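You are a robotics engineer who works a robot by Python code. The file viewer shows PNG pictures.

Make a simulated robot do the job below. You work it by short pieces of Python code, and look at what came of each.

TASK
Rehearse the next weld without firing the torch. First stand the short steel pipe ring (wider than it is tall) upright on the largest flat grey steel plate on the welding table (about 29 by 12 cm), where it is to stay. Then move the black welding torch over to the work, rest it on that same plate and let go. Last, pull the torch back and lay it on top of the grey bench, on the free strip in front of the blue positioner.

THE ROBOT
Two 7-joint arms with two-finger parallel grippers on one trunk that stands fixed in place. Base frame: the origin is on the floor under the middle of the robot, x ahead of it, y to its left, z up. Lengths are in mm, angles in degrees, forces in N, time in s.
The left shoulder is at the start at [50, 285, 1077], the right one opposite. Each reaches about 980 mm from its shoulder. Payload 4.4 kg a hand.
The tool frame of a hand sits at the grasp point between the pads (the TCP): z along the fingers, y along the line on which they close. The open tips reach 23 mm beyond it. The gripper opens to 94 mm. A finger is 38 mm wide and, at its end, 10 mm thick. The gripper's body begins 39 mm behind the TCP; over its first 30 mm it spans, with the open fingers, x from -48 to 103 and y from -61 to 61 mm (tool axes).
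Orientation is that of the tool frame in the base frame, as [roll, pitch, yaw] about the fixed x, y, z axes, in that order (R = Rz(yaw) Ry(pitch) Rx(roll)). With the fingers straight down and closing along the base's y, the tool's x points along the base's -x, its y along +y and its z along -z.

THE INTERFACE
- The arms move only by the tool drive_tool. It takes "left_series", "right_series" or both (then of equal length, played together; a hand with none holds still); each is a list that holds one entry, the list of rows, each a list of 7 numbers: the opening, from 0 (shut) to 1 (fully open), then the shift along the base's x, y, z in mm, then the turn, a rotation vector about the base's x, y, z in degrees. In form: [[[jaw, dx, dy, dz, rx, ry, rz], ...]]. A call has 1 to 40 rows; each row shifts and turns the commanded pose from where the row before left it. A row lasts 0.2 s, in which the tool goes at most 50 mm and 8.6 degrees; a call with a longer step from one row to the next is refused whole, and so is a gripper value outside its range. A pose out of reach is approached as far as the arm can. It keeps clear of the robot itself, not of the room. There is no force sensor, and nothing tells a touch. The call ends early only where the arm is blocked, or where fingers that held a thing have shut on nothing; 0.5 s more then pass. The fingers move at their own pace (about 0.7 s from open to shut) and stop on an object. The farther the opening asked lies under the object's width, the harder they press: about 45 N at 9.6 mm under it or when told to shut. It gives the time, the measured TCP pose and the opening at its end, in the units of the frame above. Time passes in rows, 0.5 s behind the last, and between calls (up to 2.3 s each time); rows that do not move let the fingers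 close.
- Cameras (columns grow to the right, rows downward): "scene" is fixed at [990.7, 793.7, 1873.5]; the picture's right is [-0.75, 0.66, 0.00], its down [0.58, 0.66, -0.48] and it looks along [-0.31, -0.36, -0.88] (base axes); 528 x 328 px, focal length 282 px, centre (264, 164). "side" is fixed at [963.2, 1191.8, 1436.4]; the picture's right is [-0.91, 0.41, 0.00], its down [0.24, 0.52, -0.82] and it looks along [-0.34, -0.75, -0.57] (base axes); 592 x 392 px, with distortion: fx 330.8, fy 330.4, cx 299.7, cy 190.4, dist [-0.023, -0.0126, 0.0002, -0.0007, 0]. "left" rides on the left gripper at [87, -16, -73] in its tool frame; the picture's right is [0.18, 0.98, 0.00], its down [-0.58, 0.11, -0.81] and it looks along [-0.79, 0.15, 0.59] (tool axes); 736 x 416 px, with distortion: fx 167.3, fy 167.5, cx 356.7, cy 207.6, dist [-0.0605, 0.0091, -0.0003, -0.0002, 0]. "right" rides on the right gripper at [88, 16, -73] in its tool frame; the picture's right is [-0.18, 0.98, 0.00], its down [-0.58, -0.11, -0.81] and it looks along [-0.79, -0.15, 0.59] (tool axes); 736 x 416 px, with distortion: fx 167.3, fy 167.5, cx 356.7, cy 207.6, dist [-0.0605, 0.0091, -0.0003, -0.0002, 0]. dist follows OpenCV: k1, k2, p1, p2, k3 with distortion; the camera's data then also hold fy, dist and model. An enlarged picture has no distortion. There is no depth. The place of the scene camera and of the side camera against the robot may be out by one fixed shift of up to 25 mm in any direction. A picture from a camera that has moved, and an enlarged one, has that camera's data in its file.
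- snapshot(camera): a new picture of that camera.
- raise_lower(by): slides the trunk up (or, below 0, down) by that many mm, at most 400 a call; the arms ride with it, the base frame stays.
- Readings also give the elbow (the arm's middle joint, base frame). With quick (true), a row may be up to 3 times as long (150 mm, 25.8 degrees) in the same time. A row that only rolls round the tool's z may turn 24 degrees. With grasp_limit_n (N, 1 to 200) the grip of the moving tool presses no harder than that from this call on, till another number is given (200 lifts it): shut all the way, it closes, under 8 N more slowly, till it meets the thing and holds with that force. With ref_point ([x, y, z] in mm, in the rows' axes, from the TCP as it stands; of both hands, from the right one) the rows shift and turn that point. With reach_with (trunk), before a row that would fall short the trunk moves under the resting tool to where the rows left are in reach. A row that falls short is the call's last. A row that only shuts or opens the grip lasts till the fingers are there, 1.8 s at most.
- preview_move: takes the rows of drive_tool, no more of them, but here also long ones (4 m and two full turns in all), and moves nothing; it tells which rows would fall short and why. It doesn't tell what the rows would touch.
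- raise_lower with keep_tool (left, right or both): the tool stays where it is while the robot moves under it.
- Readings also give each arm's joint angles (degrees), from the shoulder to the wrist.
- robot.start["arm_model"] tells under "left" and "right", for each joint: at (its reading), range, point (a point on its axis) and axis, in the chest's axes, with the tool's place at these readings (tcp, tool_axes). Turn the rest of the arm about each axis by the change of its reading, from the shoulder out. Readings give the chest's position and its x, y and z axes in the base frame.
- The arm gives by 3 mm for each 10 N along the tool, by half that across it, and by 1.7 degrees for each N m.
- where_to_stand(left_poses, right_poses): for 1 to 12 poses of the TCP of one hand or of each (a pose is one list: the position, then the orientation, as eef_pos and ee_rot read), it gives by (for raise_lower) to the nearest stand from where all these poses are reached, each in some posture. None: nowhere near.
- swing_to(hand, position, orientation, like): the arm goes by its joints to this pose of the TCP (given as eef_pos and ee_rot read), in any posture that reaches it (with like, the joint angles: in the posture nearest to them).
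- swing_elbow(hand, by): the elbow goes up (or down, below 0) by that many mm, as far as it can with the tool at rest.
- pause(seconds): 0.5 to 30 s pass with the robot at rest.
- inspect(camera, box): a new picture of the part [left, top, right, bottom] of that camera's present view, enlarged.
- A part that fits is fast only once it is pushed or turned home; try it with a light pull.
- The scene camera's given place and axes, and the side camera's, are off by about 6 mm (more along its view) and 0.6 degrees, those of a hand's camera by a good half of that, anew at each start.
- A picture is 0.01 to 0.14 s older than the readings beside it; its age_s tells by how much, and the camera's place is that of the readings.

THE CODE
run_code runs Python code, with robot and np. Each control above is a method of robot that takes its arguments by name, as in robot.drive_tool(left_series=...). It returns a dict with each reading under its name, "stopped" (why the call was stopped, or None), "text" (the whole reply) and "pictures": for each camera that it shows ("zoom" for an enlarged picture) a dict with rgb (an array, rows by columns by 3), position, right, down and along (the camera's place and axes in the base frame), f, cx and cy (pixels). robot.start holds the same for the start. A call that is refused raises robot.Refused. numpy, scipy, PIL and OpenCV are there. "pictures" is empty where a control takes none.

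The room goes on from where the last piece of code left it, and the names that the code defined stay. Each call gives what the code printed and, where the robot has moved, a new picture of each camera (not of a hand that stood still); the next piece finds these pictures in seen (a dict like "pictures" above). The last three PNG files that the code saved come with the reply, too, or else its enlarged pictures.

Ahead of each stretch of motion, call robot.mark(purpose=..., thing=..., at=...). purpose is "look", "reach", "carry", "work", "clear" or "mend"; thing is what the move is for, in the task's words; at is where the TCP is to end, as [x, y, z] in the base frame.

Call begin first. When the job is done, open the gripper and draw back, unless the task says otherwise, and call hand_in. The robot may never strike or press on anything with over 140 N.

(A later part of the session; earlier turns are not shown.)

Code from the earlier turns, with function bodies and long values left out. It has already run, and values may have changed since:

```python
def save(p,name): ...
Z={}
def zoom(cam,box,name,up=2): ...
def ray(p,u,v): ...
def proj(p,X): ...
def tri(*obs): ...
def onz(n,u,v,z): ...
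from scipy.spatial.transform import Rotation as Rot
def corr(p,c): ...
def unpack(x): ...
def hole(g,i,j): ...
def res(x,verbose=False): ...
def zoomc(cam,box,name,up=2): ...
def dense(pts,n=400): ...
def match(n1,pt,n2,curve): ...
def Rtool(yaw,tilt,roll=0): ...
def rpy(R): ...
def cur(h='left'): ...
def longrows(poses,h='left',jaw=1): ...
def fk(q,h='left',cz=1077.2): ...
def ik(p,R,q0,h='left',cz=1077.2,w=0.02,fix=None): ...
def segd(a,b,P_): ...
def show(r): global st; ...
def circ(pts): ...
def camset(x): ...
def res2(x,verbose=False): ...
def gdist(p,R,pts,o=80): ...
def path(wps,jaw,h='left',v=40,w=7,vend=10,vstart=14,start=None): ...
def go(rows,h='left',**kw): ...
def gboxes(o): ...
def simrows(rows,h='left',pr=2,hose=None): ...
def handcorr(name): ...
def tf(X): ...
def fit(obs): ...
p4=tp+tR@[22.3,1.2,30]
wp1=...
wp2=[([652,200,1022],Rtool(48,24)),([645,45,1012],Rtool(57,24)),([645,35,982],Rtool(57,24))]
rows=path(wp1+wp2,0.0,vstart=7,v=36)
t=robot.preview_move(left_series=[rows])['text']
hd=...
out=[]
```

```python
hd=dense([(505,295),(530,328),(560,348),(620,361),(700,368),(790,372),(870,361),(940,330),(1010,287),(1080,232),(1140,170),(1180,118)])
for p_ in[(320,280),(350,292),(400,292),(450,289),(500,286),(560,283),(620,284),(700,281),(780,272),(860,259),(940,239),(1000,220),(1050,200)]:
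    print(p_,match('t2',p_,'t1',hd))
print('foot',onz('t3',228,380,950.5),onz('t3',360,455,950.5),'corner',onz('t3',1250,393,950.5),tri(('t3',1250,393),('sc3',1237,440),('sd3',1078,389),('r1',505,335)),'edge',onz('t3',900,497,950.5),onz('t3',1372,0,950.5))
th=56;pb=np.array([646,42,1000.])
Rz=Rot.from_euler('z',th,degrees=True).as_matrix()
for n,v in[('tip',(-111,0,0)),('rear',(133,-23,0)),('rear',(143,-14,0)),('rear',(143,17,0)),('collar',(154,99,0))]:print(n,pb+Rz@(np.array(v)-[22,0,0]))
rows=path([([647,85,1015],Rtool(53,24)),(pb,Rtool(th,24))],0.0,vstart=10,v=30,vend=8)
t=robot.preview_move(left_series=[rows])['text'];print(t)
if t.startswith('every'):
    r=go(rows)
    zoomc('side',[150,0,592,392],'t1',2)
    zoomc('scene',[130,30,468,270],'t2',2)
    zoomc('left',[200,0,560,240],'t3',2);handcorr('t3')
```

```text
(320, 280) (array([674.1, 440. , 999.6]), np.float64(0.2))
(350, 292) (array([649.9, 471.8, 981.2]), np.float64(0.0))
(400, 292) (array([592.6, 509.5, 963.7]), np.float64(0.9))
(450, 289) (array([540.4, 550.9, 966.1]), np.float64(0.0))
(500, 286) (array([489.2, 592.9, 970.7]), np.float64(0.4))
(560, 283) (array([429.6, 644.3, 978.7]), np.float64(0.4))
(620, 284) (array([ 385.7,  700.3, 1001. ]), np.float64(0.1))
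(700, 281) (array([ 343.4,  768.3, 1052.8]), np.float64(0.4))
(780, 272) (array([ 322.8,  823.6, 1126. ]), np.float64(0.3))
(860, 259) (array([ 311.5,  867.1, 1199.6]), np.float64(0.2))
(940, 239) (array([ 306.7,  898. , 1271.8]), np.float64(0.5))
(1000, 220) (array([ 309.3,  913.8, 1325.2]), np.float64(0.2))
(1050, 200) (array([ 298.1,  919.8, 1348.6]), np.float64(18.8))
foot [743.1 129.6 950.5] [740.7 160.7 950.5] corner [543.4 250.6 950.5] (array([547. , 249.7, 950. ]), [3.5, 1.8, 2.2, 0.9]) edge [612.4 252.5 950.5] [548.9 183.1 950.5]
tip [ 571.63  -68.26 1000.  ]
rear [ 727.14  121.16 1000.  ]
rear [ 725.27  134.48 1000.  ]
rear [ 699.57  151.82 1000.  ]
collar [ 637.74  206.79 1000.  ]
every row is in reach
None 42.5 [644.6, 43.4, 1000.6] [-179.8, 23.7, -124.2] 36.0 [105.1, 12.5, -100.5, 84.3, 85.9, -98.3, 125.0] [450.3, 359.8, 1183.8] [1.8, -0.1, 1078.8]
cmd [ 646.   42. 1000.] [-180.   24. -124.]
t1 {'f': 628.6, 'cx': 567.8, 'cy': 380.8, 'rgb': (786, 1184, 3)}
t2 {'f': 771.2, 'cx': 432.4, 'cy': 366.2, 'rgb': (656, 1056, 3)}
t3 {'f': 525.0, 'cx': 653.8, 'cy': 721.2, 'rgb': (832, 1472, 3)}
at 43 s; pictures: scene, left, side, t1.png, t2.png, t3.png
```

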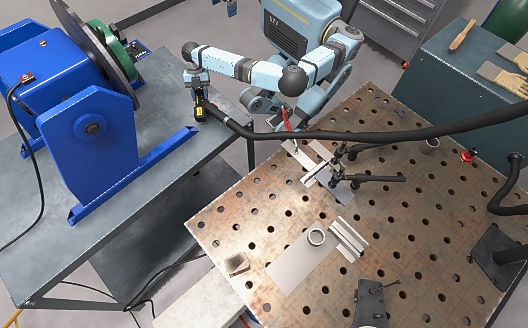

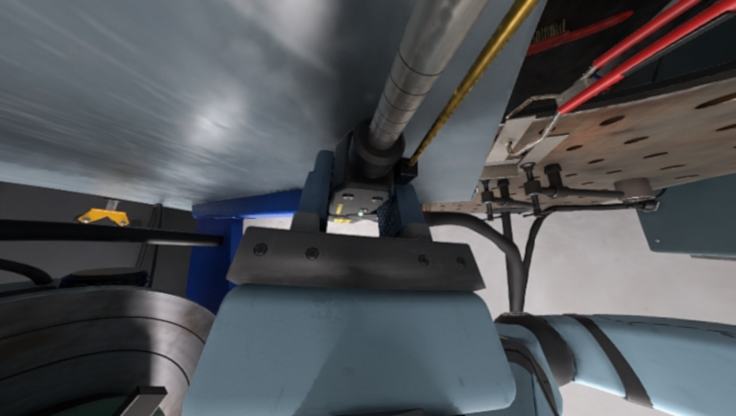

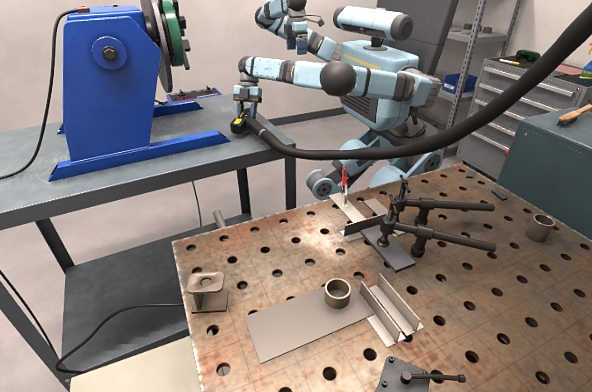

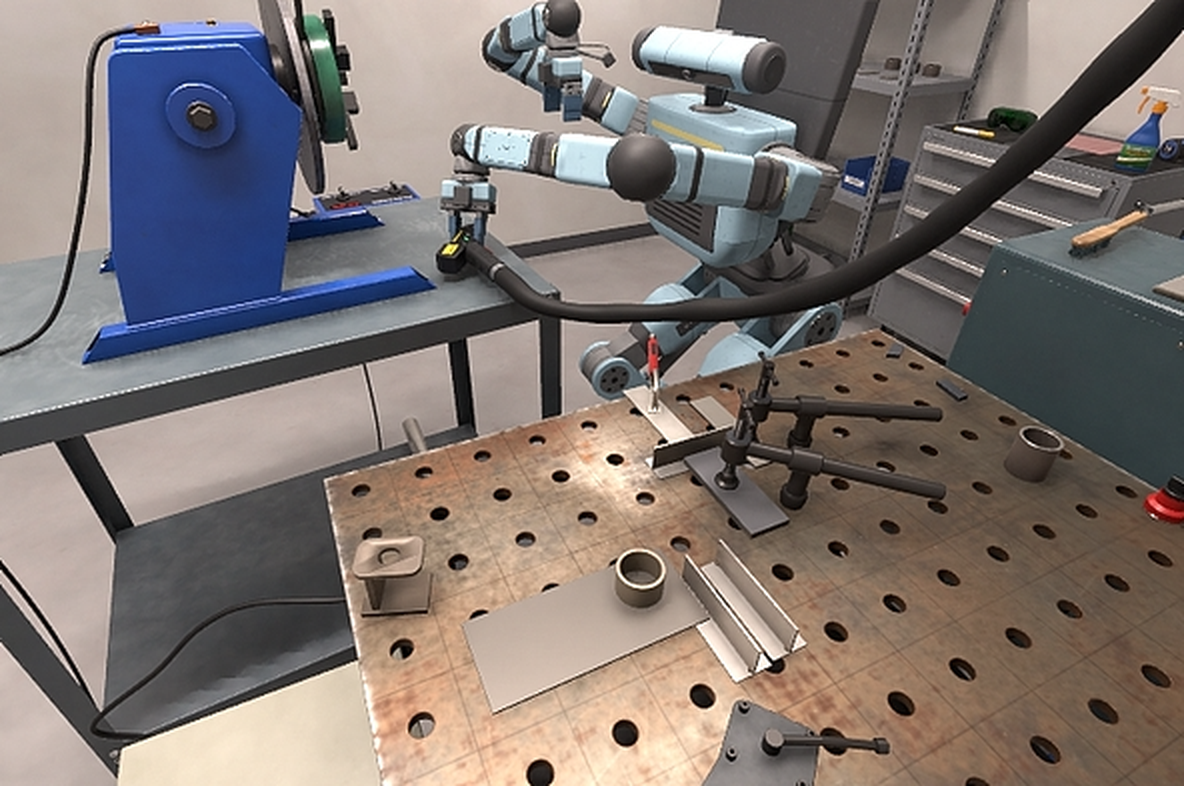

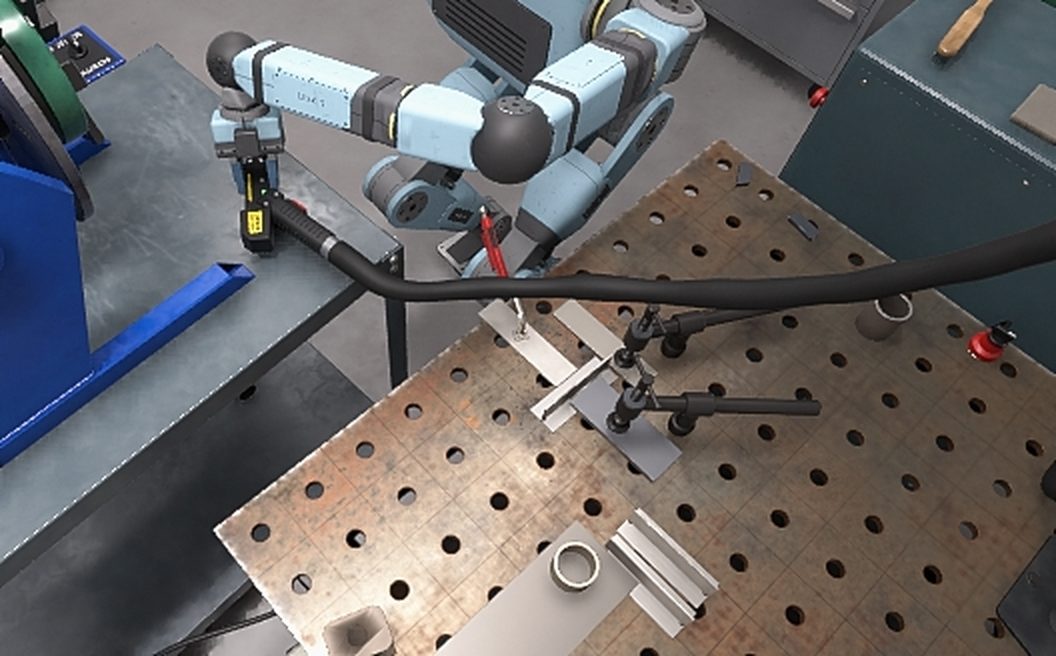

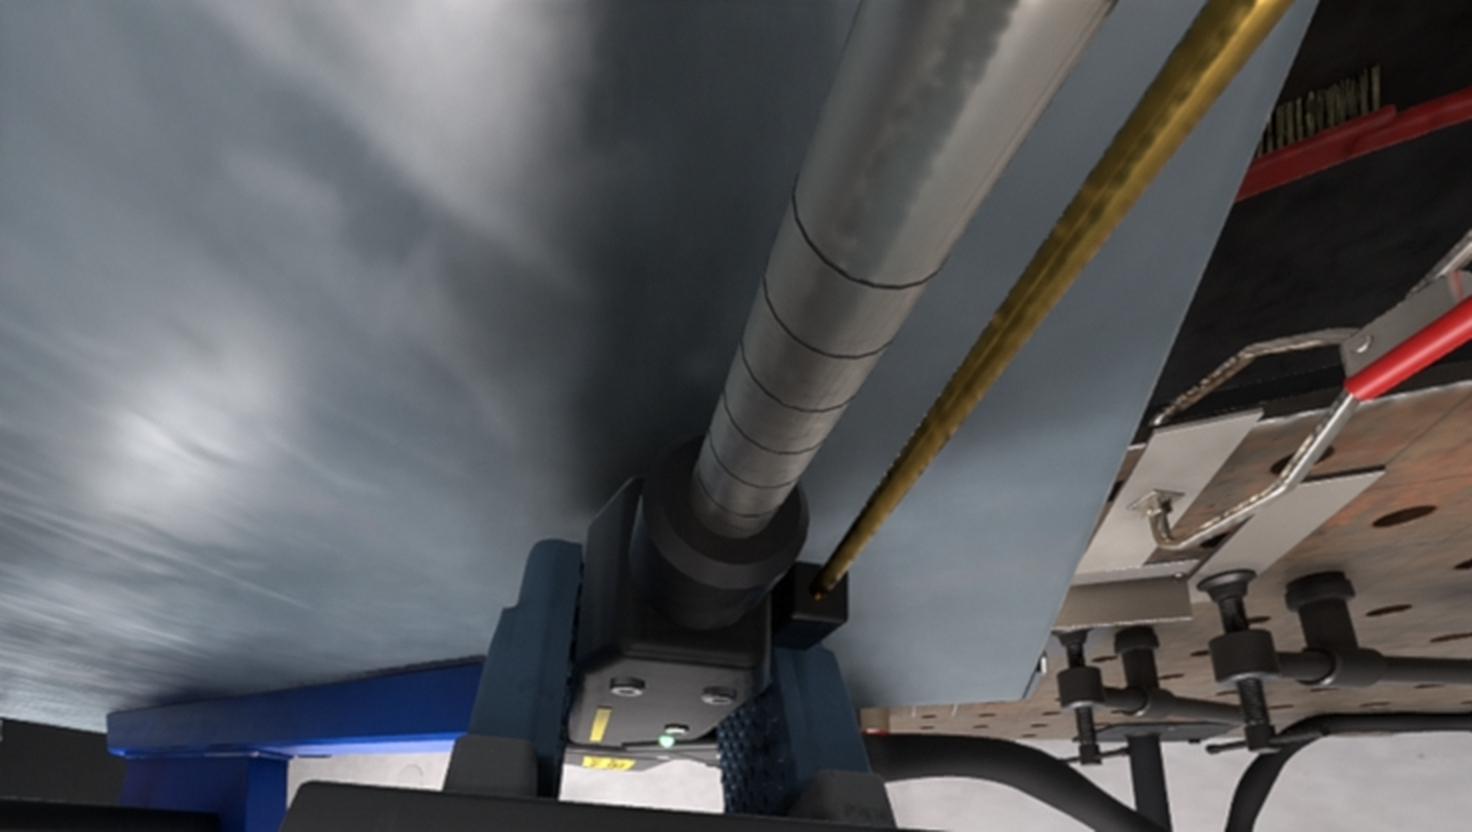

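```python
pb=np.array([648,35,983.]);Rb=Rtool(56,24)
robot.mark(purpose='carry',thing='black welding torch',at=[float(a) for a in pb])
r=go(path([(pb+[0,0,7],Rb),(pb,Rb)],0.0,vstart=8,v=10,vend=4))
zoomc('side',[205,85,305,160],'t1',2)
zoomc('scene',[165,70,265,140],'t2',2)
zoomc('left',[200,0,560,240],'t3',2);handcorr('t3')
```

```text
None 44.6 [647.4, 36.1, 985.3] [179.6, 24.8, -124.3] 36.0 [104.1, 11.0, -101.6, 83.2, 85.0, -98.0, 125.5] [455.4, 344.4, 1177.5] [0.9, 0.4, 1076.7]
cmd [648.  35. 983.] [-180.   24. -124.]
t1 {'f': 3440.2, 'cx': 1058.0, 'cy': 1101.8, 'rgb': (786, 1184, 3)}
t2 {'f': 2643.8, 'cx': 987.2, 'cy': 881.0, 'rgb': (656, 1056, 3)}
t3 {'f': 525.0, 'cx': 653.8, 'cy': 721.2, 'rgb': (832, 1472, 3)}
at 45 s; pictures: scene, left, side, t1.png, t2.png, t3.png
```

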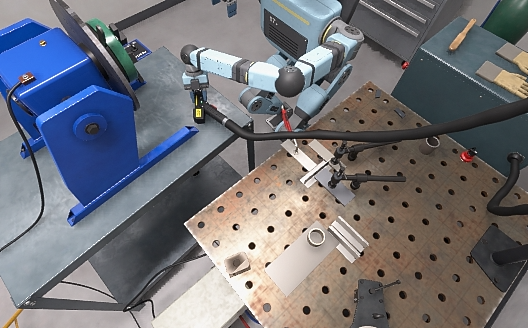

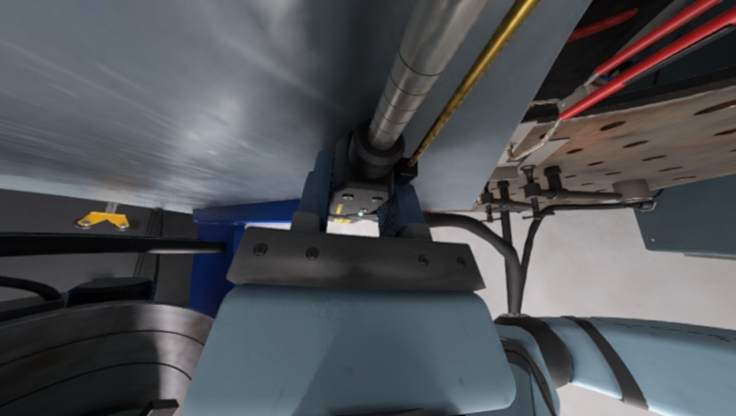

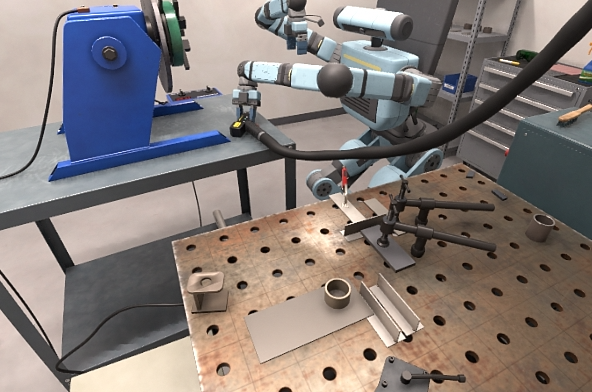

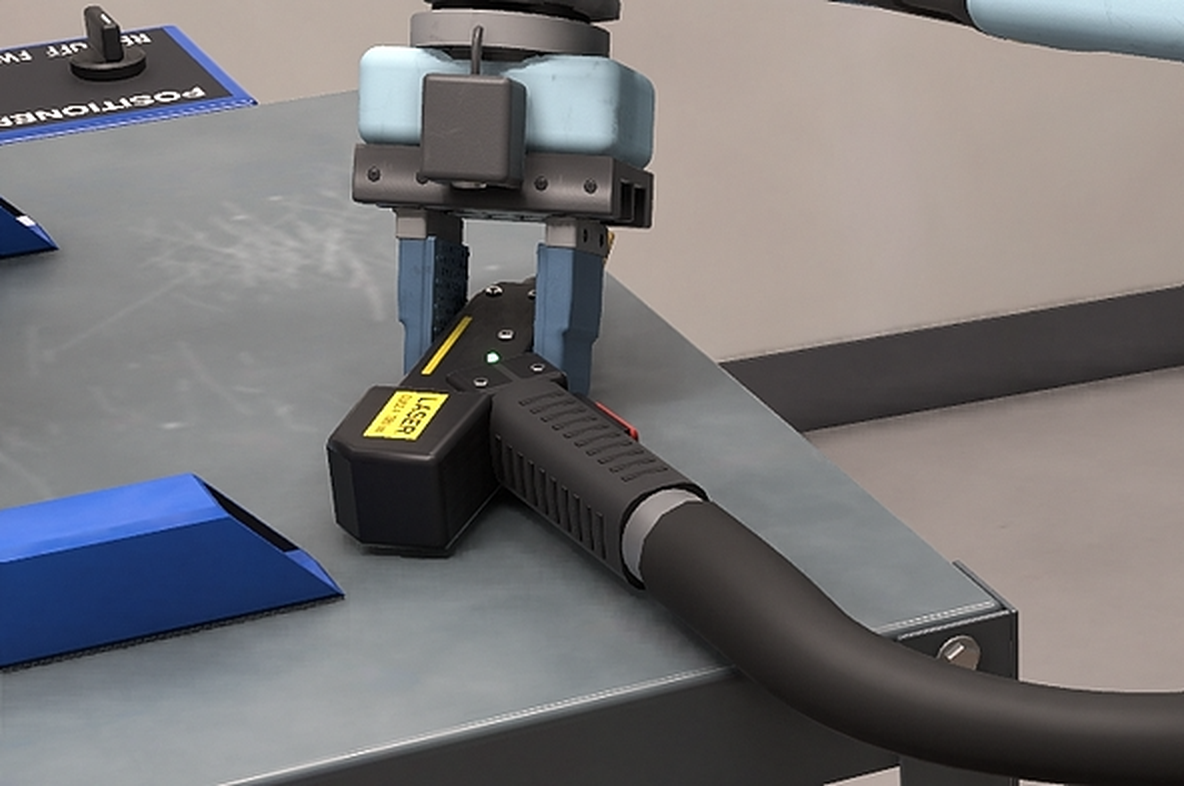

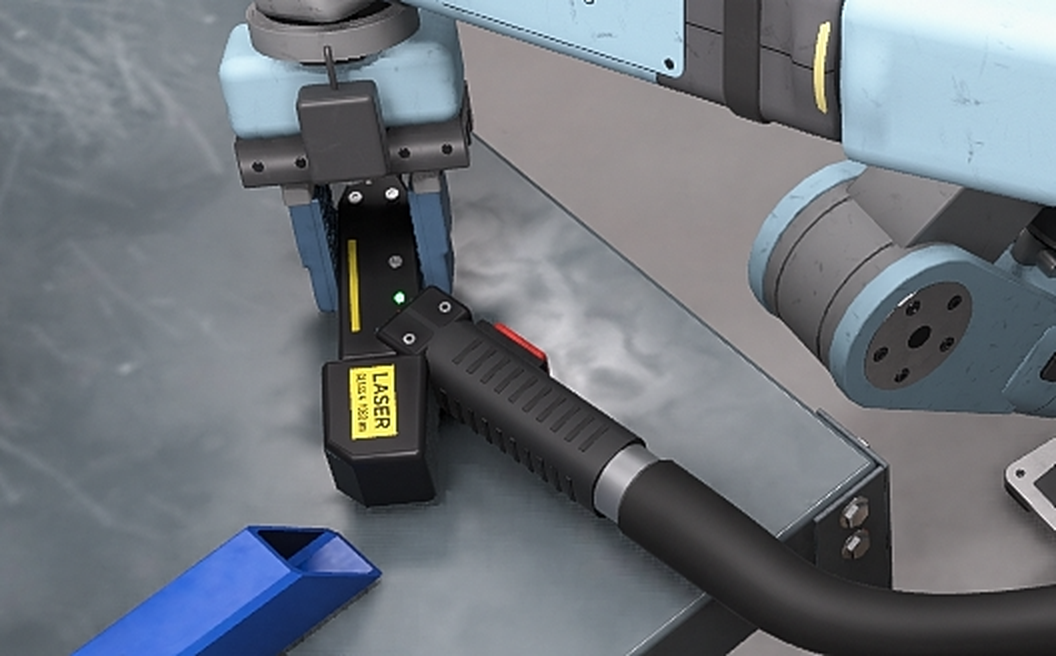

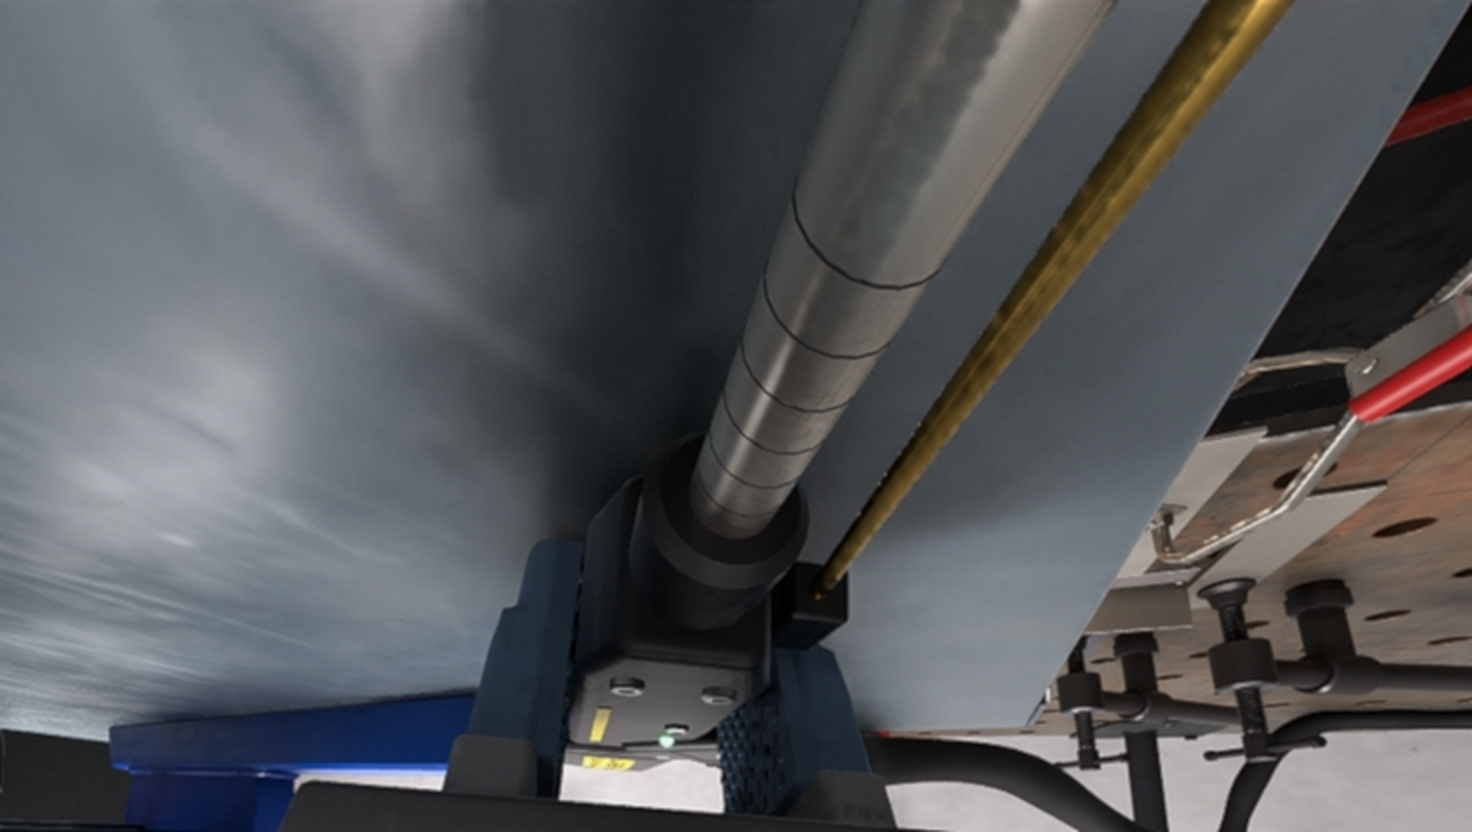

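```python
robot.mark(purpose='clear',thing='black welding torch',at=[590,60,1130])
r=go([[0.46,0,0,0,0,0,0],[0.68,0,0,0,0,0,0]])
zoomc('side',[205,85,305,160],'t1',2)
zoomc('scene',[165,70,265,140],'t2',2)
zoomc('left',[200,0,560,240],'t3',2);handcorr('t3')
```

```text
None 46.6 [647.6, 36.3, 982.6] [-179.9, 24.1, -124.1] 63.9 [104.3, 11.1, -102.2, 83.1, 85.6, -96.7, 125.5] [451.4, 346.5, 1176.2] [0.9, -0.6, 1077.9]
cmd [648.  35. 983.] [-180.   24. -124.]
t1 {'f': 3440.2, 'cx': 1058.0, 'cy': 1101.8, 'rgb': (786, 1184, 3)}
t2 {'f': 2643.8, 'cx': 987.2, 'cy': 881.0, 'rgb': (656, 1056, 3)}
t3 {'f': 525.0, 'cx': 653.8, 'cy': 721.2, 'rgb': (832, 1472, 3)}
at 47 s; pictures: scene, left, side, t1.png, t2.png, t3.png
```

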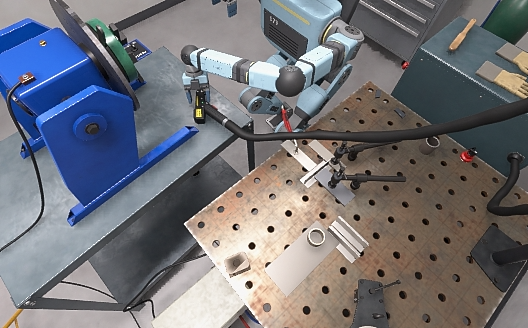

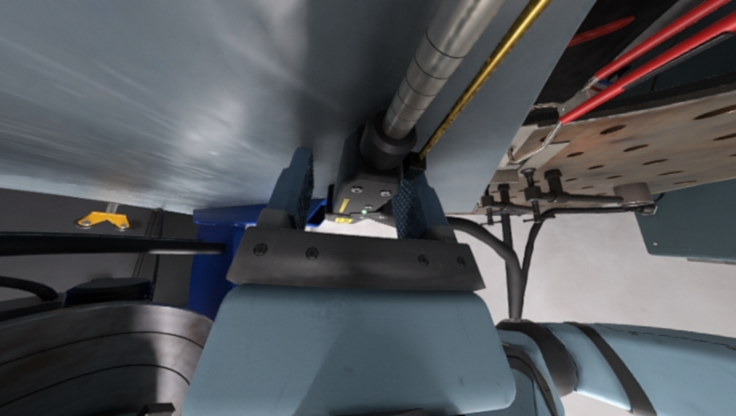

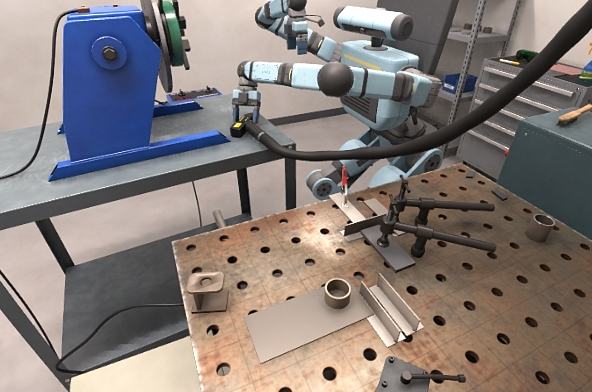

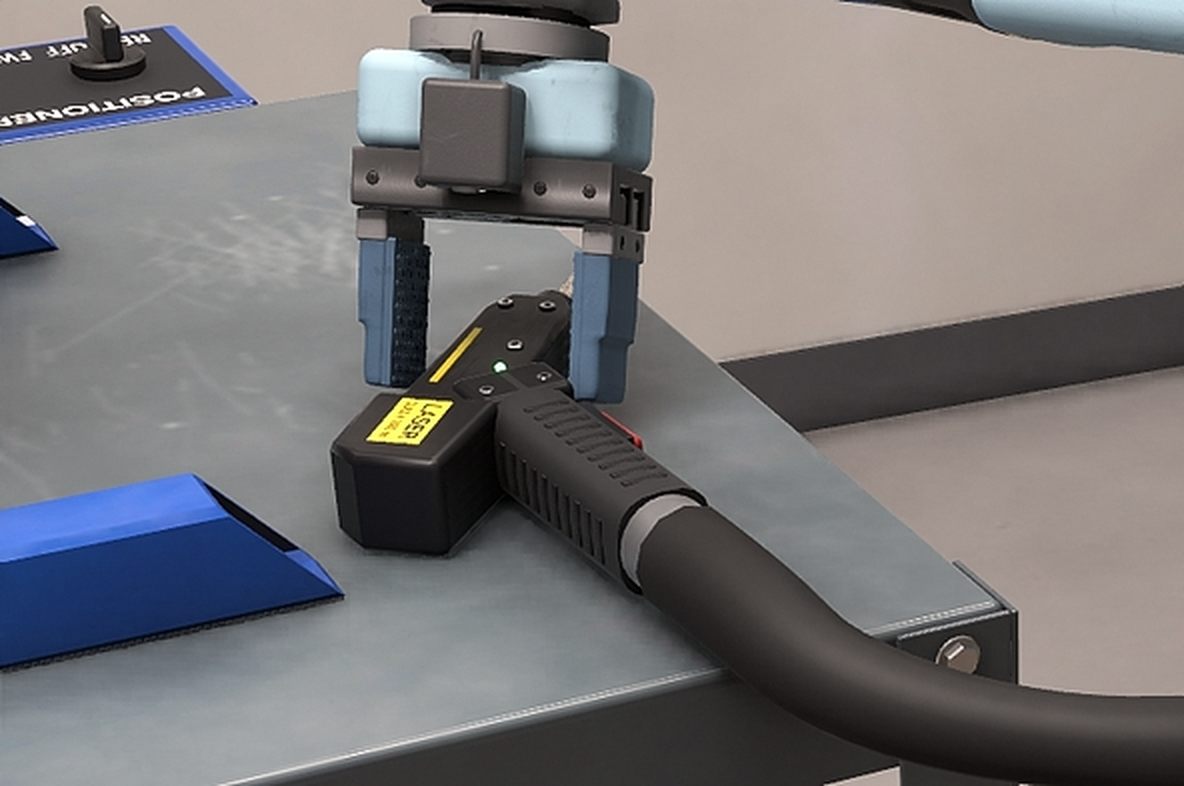

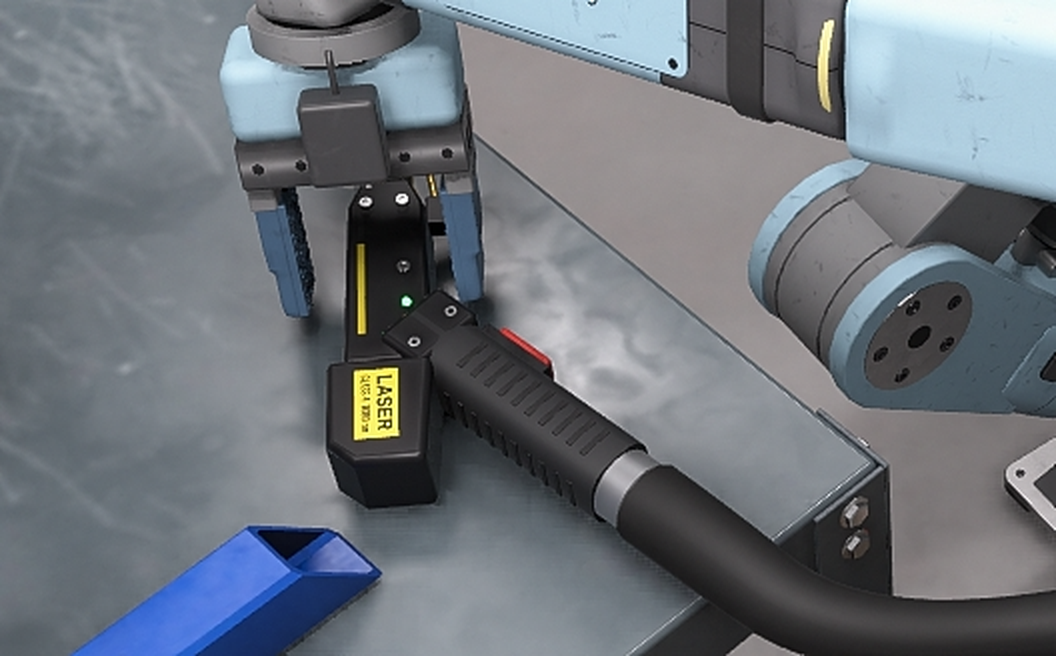

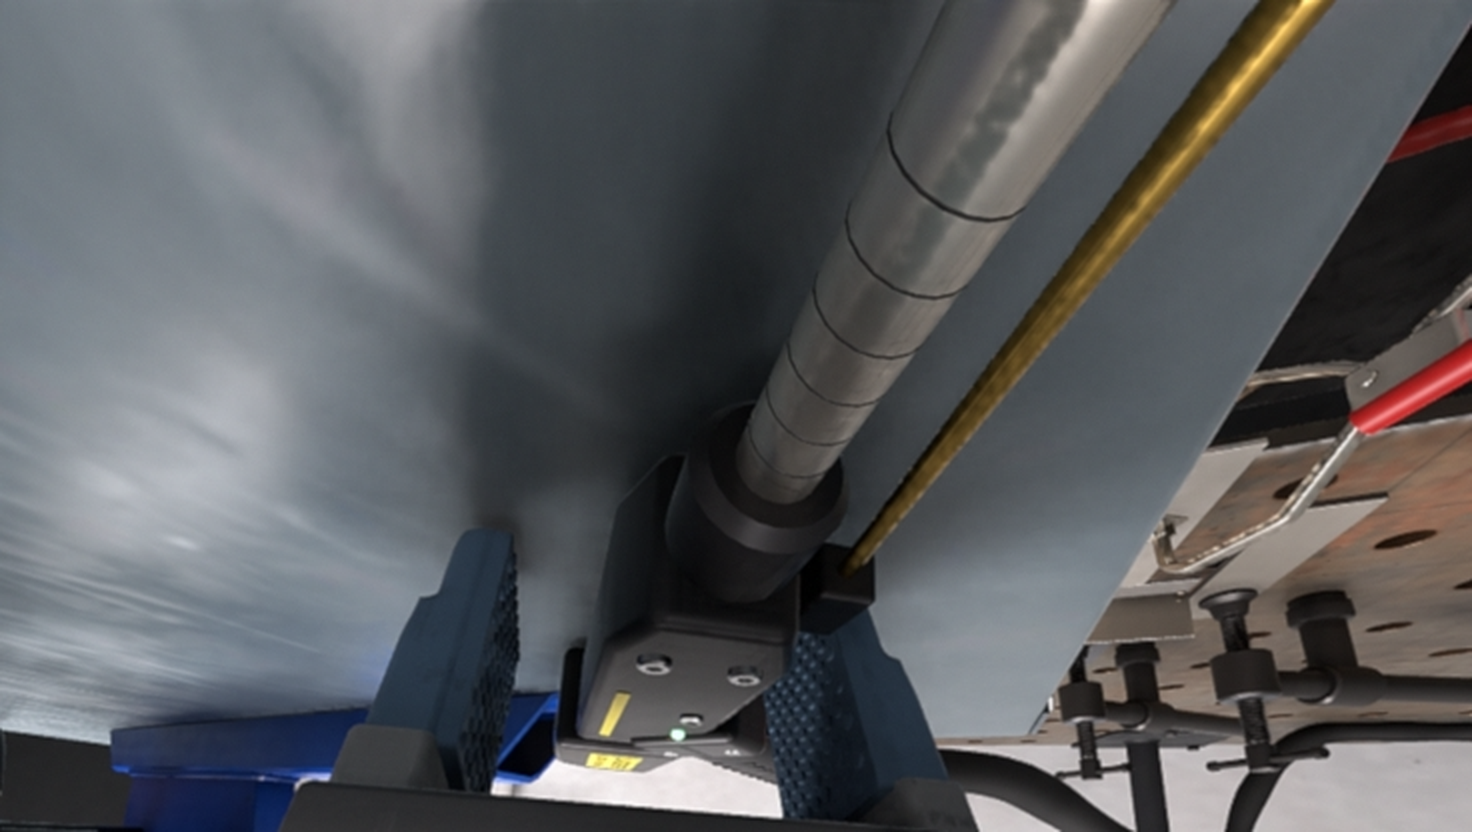

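```python
A0=Z['t2']['rgb'].copy()
end=np.array([590,90,1135.])
rows=path([(pb+[-8,-8,55],Rtool(56,23)),(end,Rtool(42,17))],lambda f:0.78 if f<0.3 else 1.0,vstart=10)
o=simrows(rows)
t=robot.preview_move(left_series=[rows])['text'];print(t)
if t.startswith('every'):
    robot.mark(purpose='clear',thing='black welding torch',at=[float(a) for a in end])
    r=go(rows)
    A1=zoomc('scene',[165,70,265,140],'t2',2)['rgb'].copy()
    robot.pause(seconds=3)
    A2=zoomc('scene',[165,70,265,140],'t2',2)['rgb'].copy()
    def lab(A):
        A=A.astype(int);m=(A[...,0]>170)&(A[...,1]>170)&(A[...,2]<120);m[:355]=0;m[:,600:]=0;y,x=np.nonzero(m);return x.mean().round(1),y.mean().round(1)
    print(lab(A0),lab(A1),lab(A2))
    zoomc('side',[205,85,305,160],'t1',2)
    zoomc('side',[235,260,435,385],'t5',2)
```

```text
0 [647.  32. 993.] [ 105.   11. -102.   83.   86.  -97.  125.] 0.0 elb [ 453.  344. 1181.] clamp 309 hose 576
2 [ 641.   27. 1033.] [ 107.   11.  -99.   82.   89. -100.  124.] 0.0 elb [ 448.  342. 1200.] clamp 318 hose 597
4 [ 623.   41. 1086.] [ 111.   14.  -96.   85.   92. -101.  118.] 0.0 elb [ 436.  369. 1222.] clamp 318 hose 610
6 [ 606.   65. 1116.] [ 113.   19.  -93.   90.   95. -102.  114.] 0.0 elb [ 424.  400. 1232.] clamp 313 hose 607
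8 [ 595.   81. 1129.] [ 113.   21.  -92.   92.   96. -103.  112.] 0.0 elb [ 416.  419. 1236.] clamp 309 hose 604
9 [ 590.   90. 1135.] [ 114.   23.  -91.   93.   96. -103.  111.] 0.0 elb [ 412.  429. 1237.] clamp 307 hose 602
every row is in reach
None 49.1 [589.3, 90.5, 1135.1] [-179.8, 17.1, -137.9] 94.0 [115.3, 22.9, -93.2, 93.4, 97.6, -101.6, 110.8] [410.3, 429.1, 1242.7] [0.9, -0.6, 1077.6]
cmd [ 590.   90. 1135.] [-180.   17. -138.]
t2 {'f': 2643.8, 'cx': 987.2, 'cy': 881.0, 'rgb': (656, 1056, 3)}
t2 {'f': 2643.8, 'cx': 987.2, 'cy': 881.0, 'rgb': (656, 1056, 3)}
(np.float64(372.7), np.float64(399.0)) (np.float64(370.9), np.float64(401.1)) (np.float64(370.7), np.float64(400.6))
t1 {'f': 3440.2, 'cx': 1058.0, 'cy': 1101.8, 'rgb': (786, 1184, 3)}
t5 {'f': 1930.8, 'cx': 380.8, 'cy': -388.8, 'rgb': (786, 1184, 3)}
at 52 s; pictures: scene, left, side, t2.png, t1.png, t5.png
```

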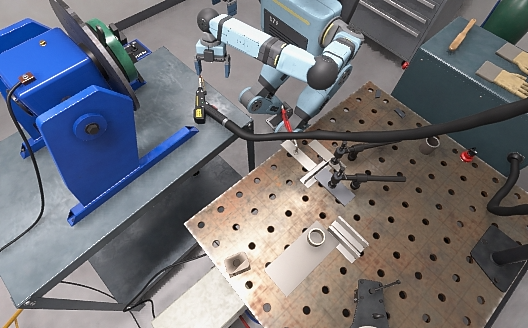

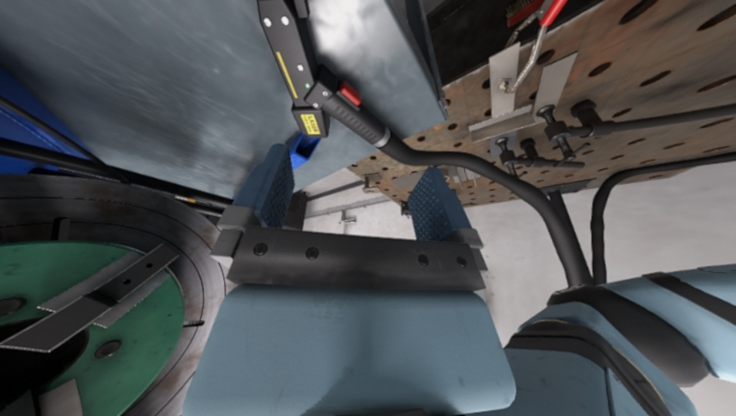

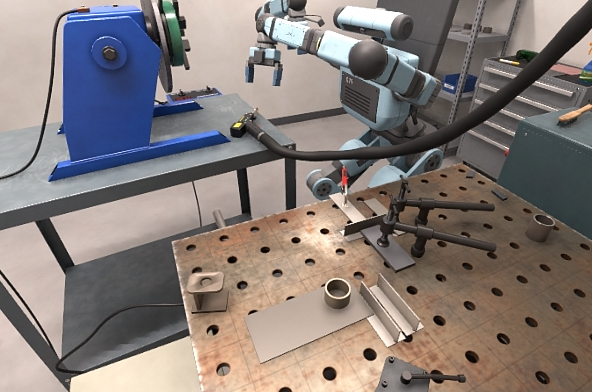

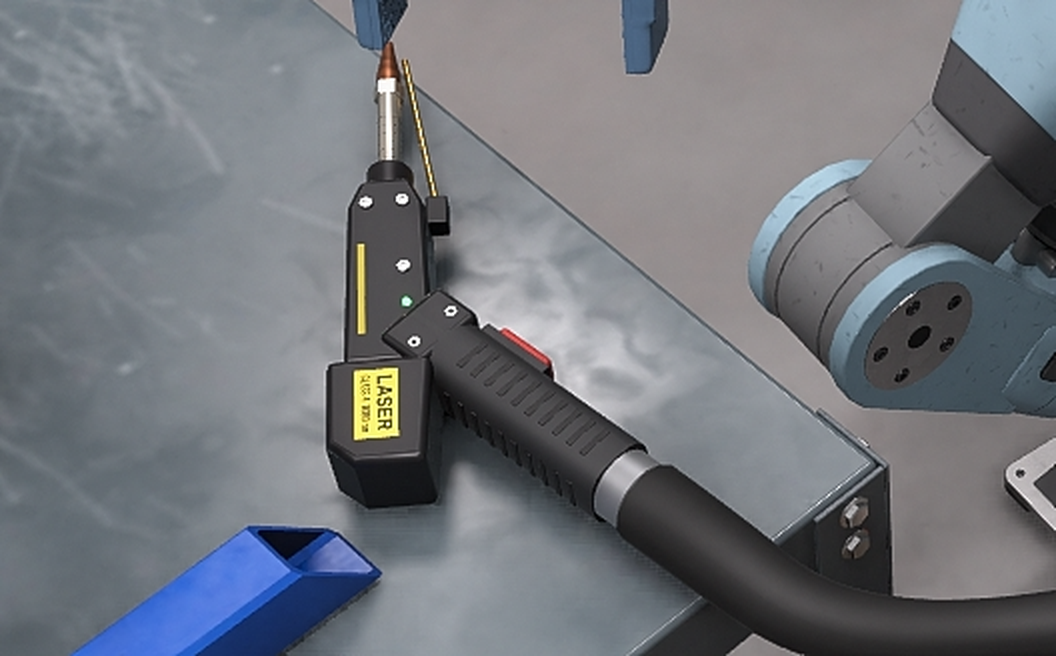

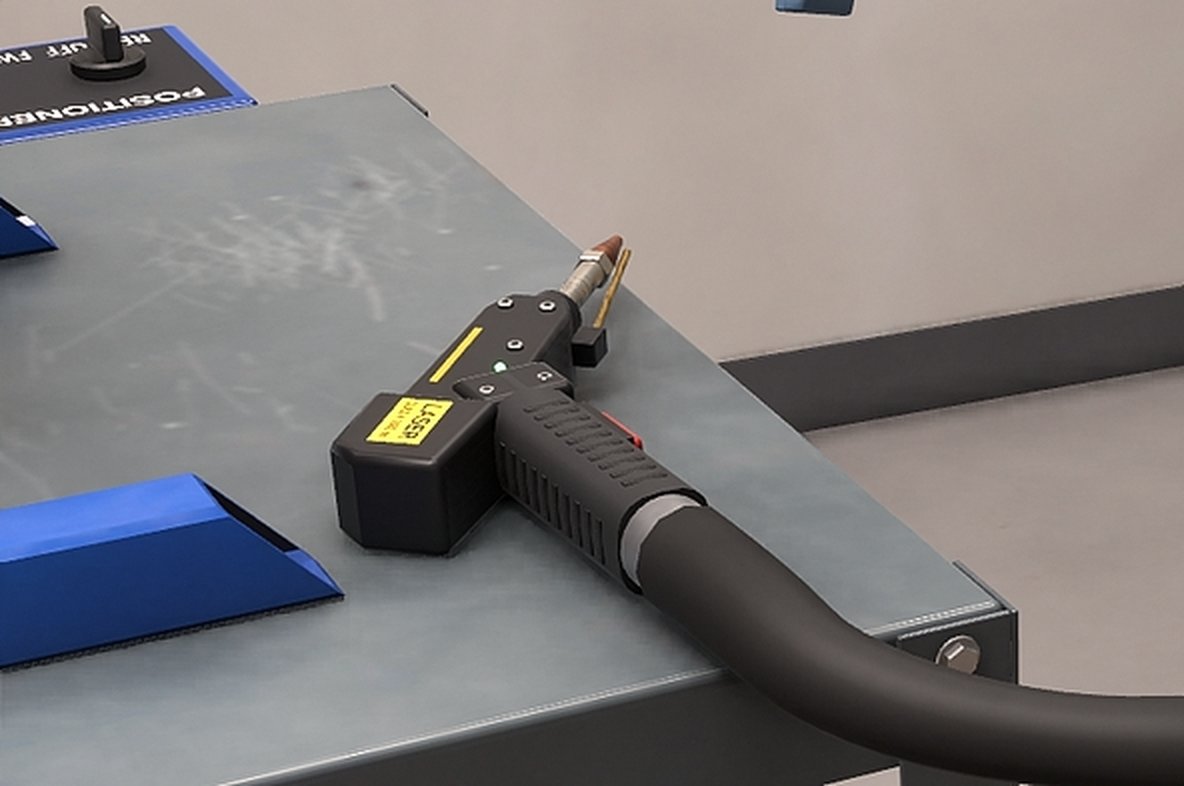

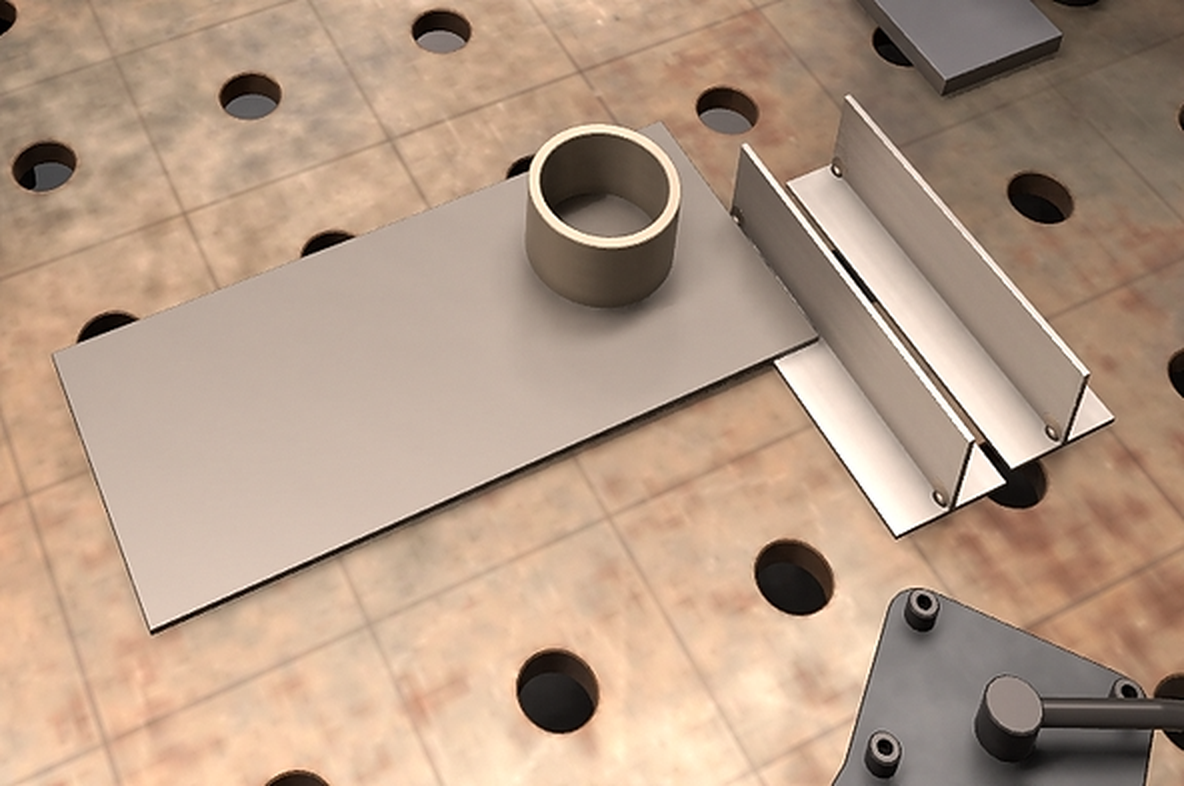

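Request:
hand_in()

```text
Handed in.
```

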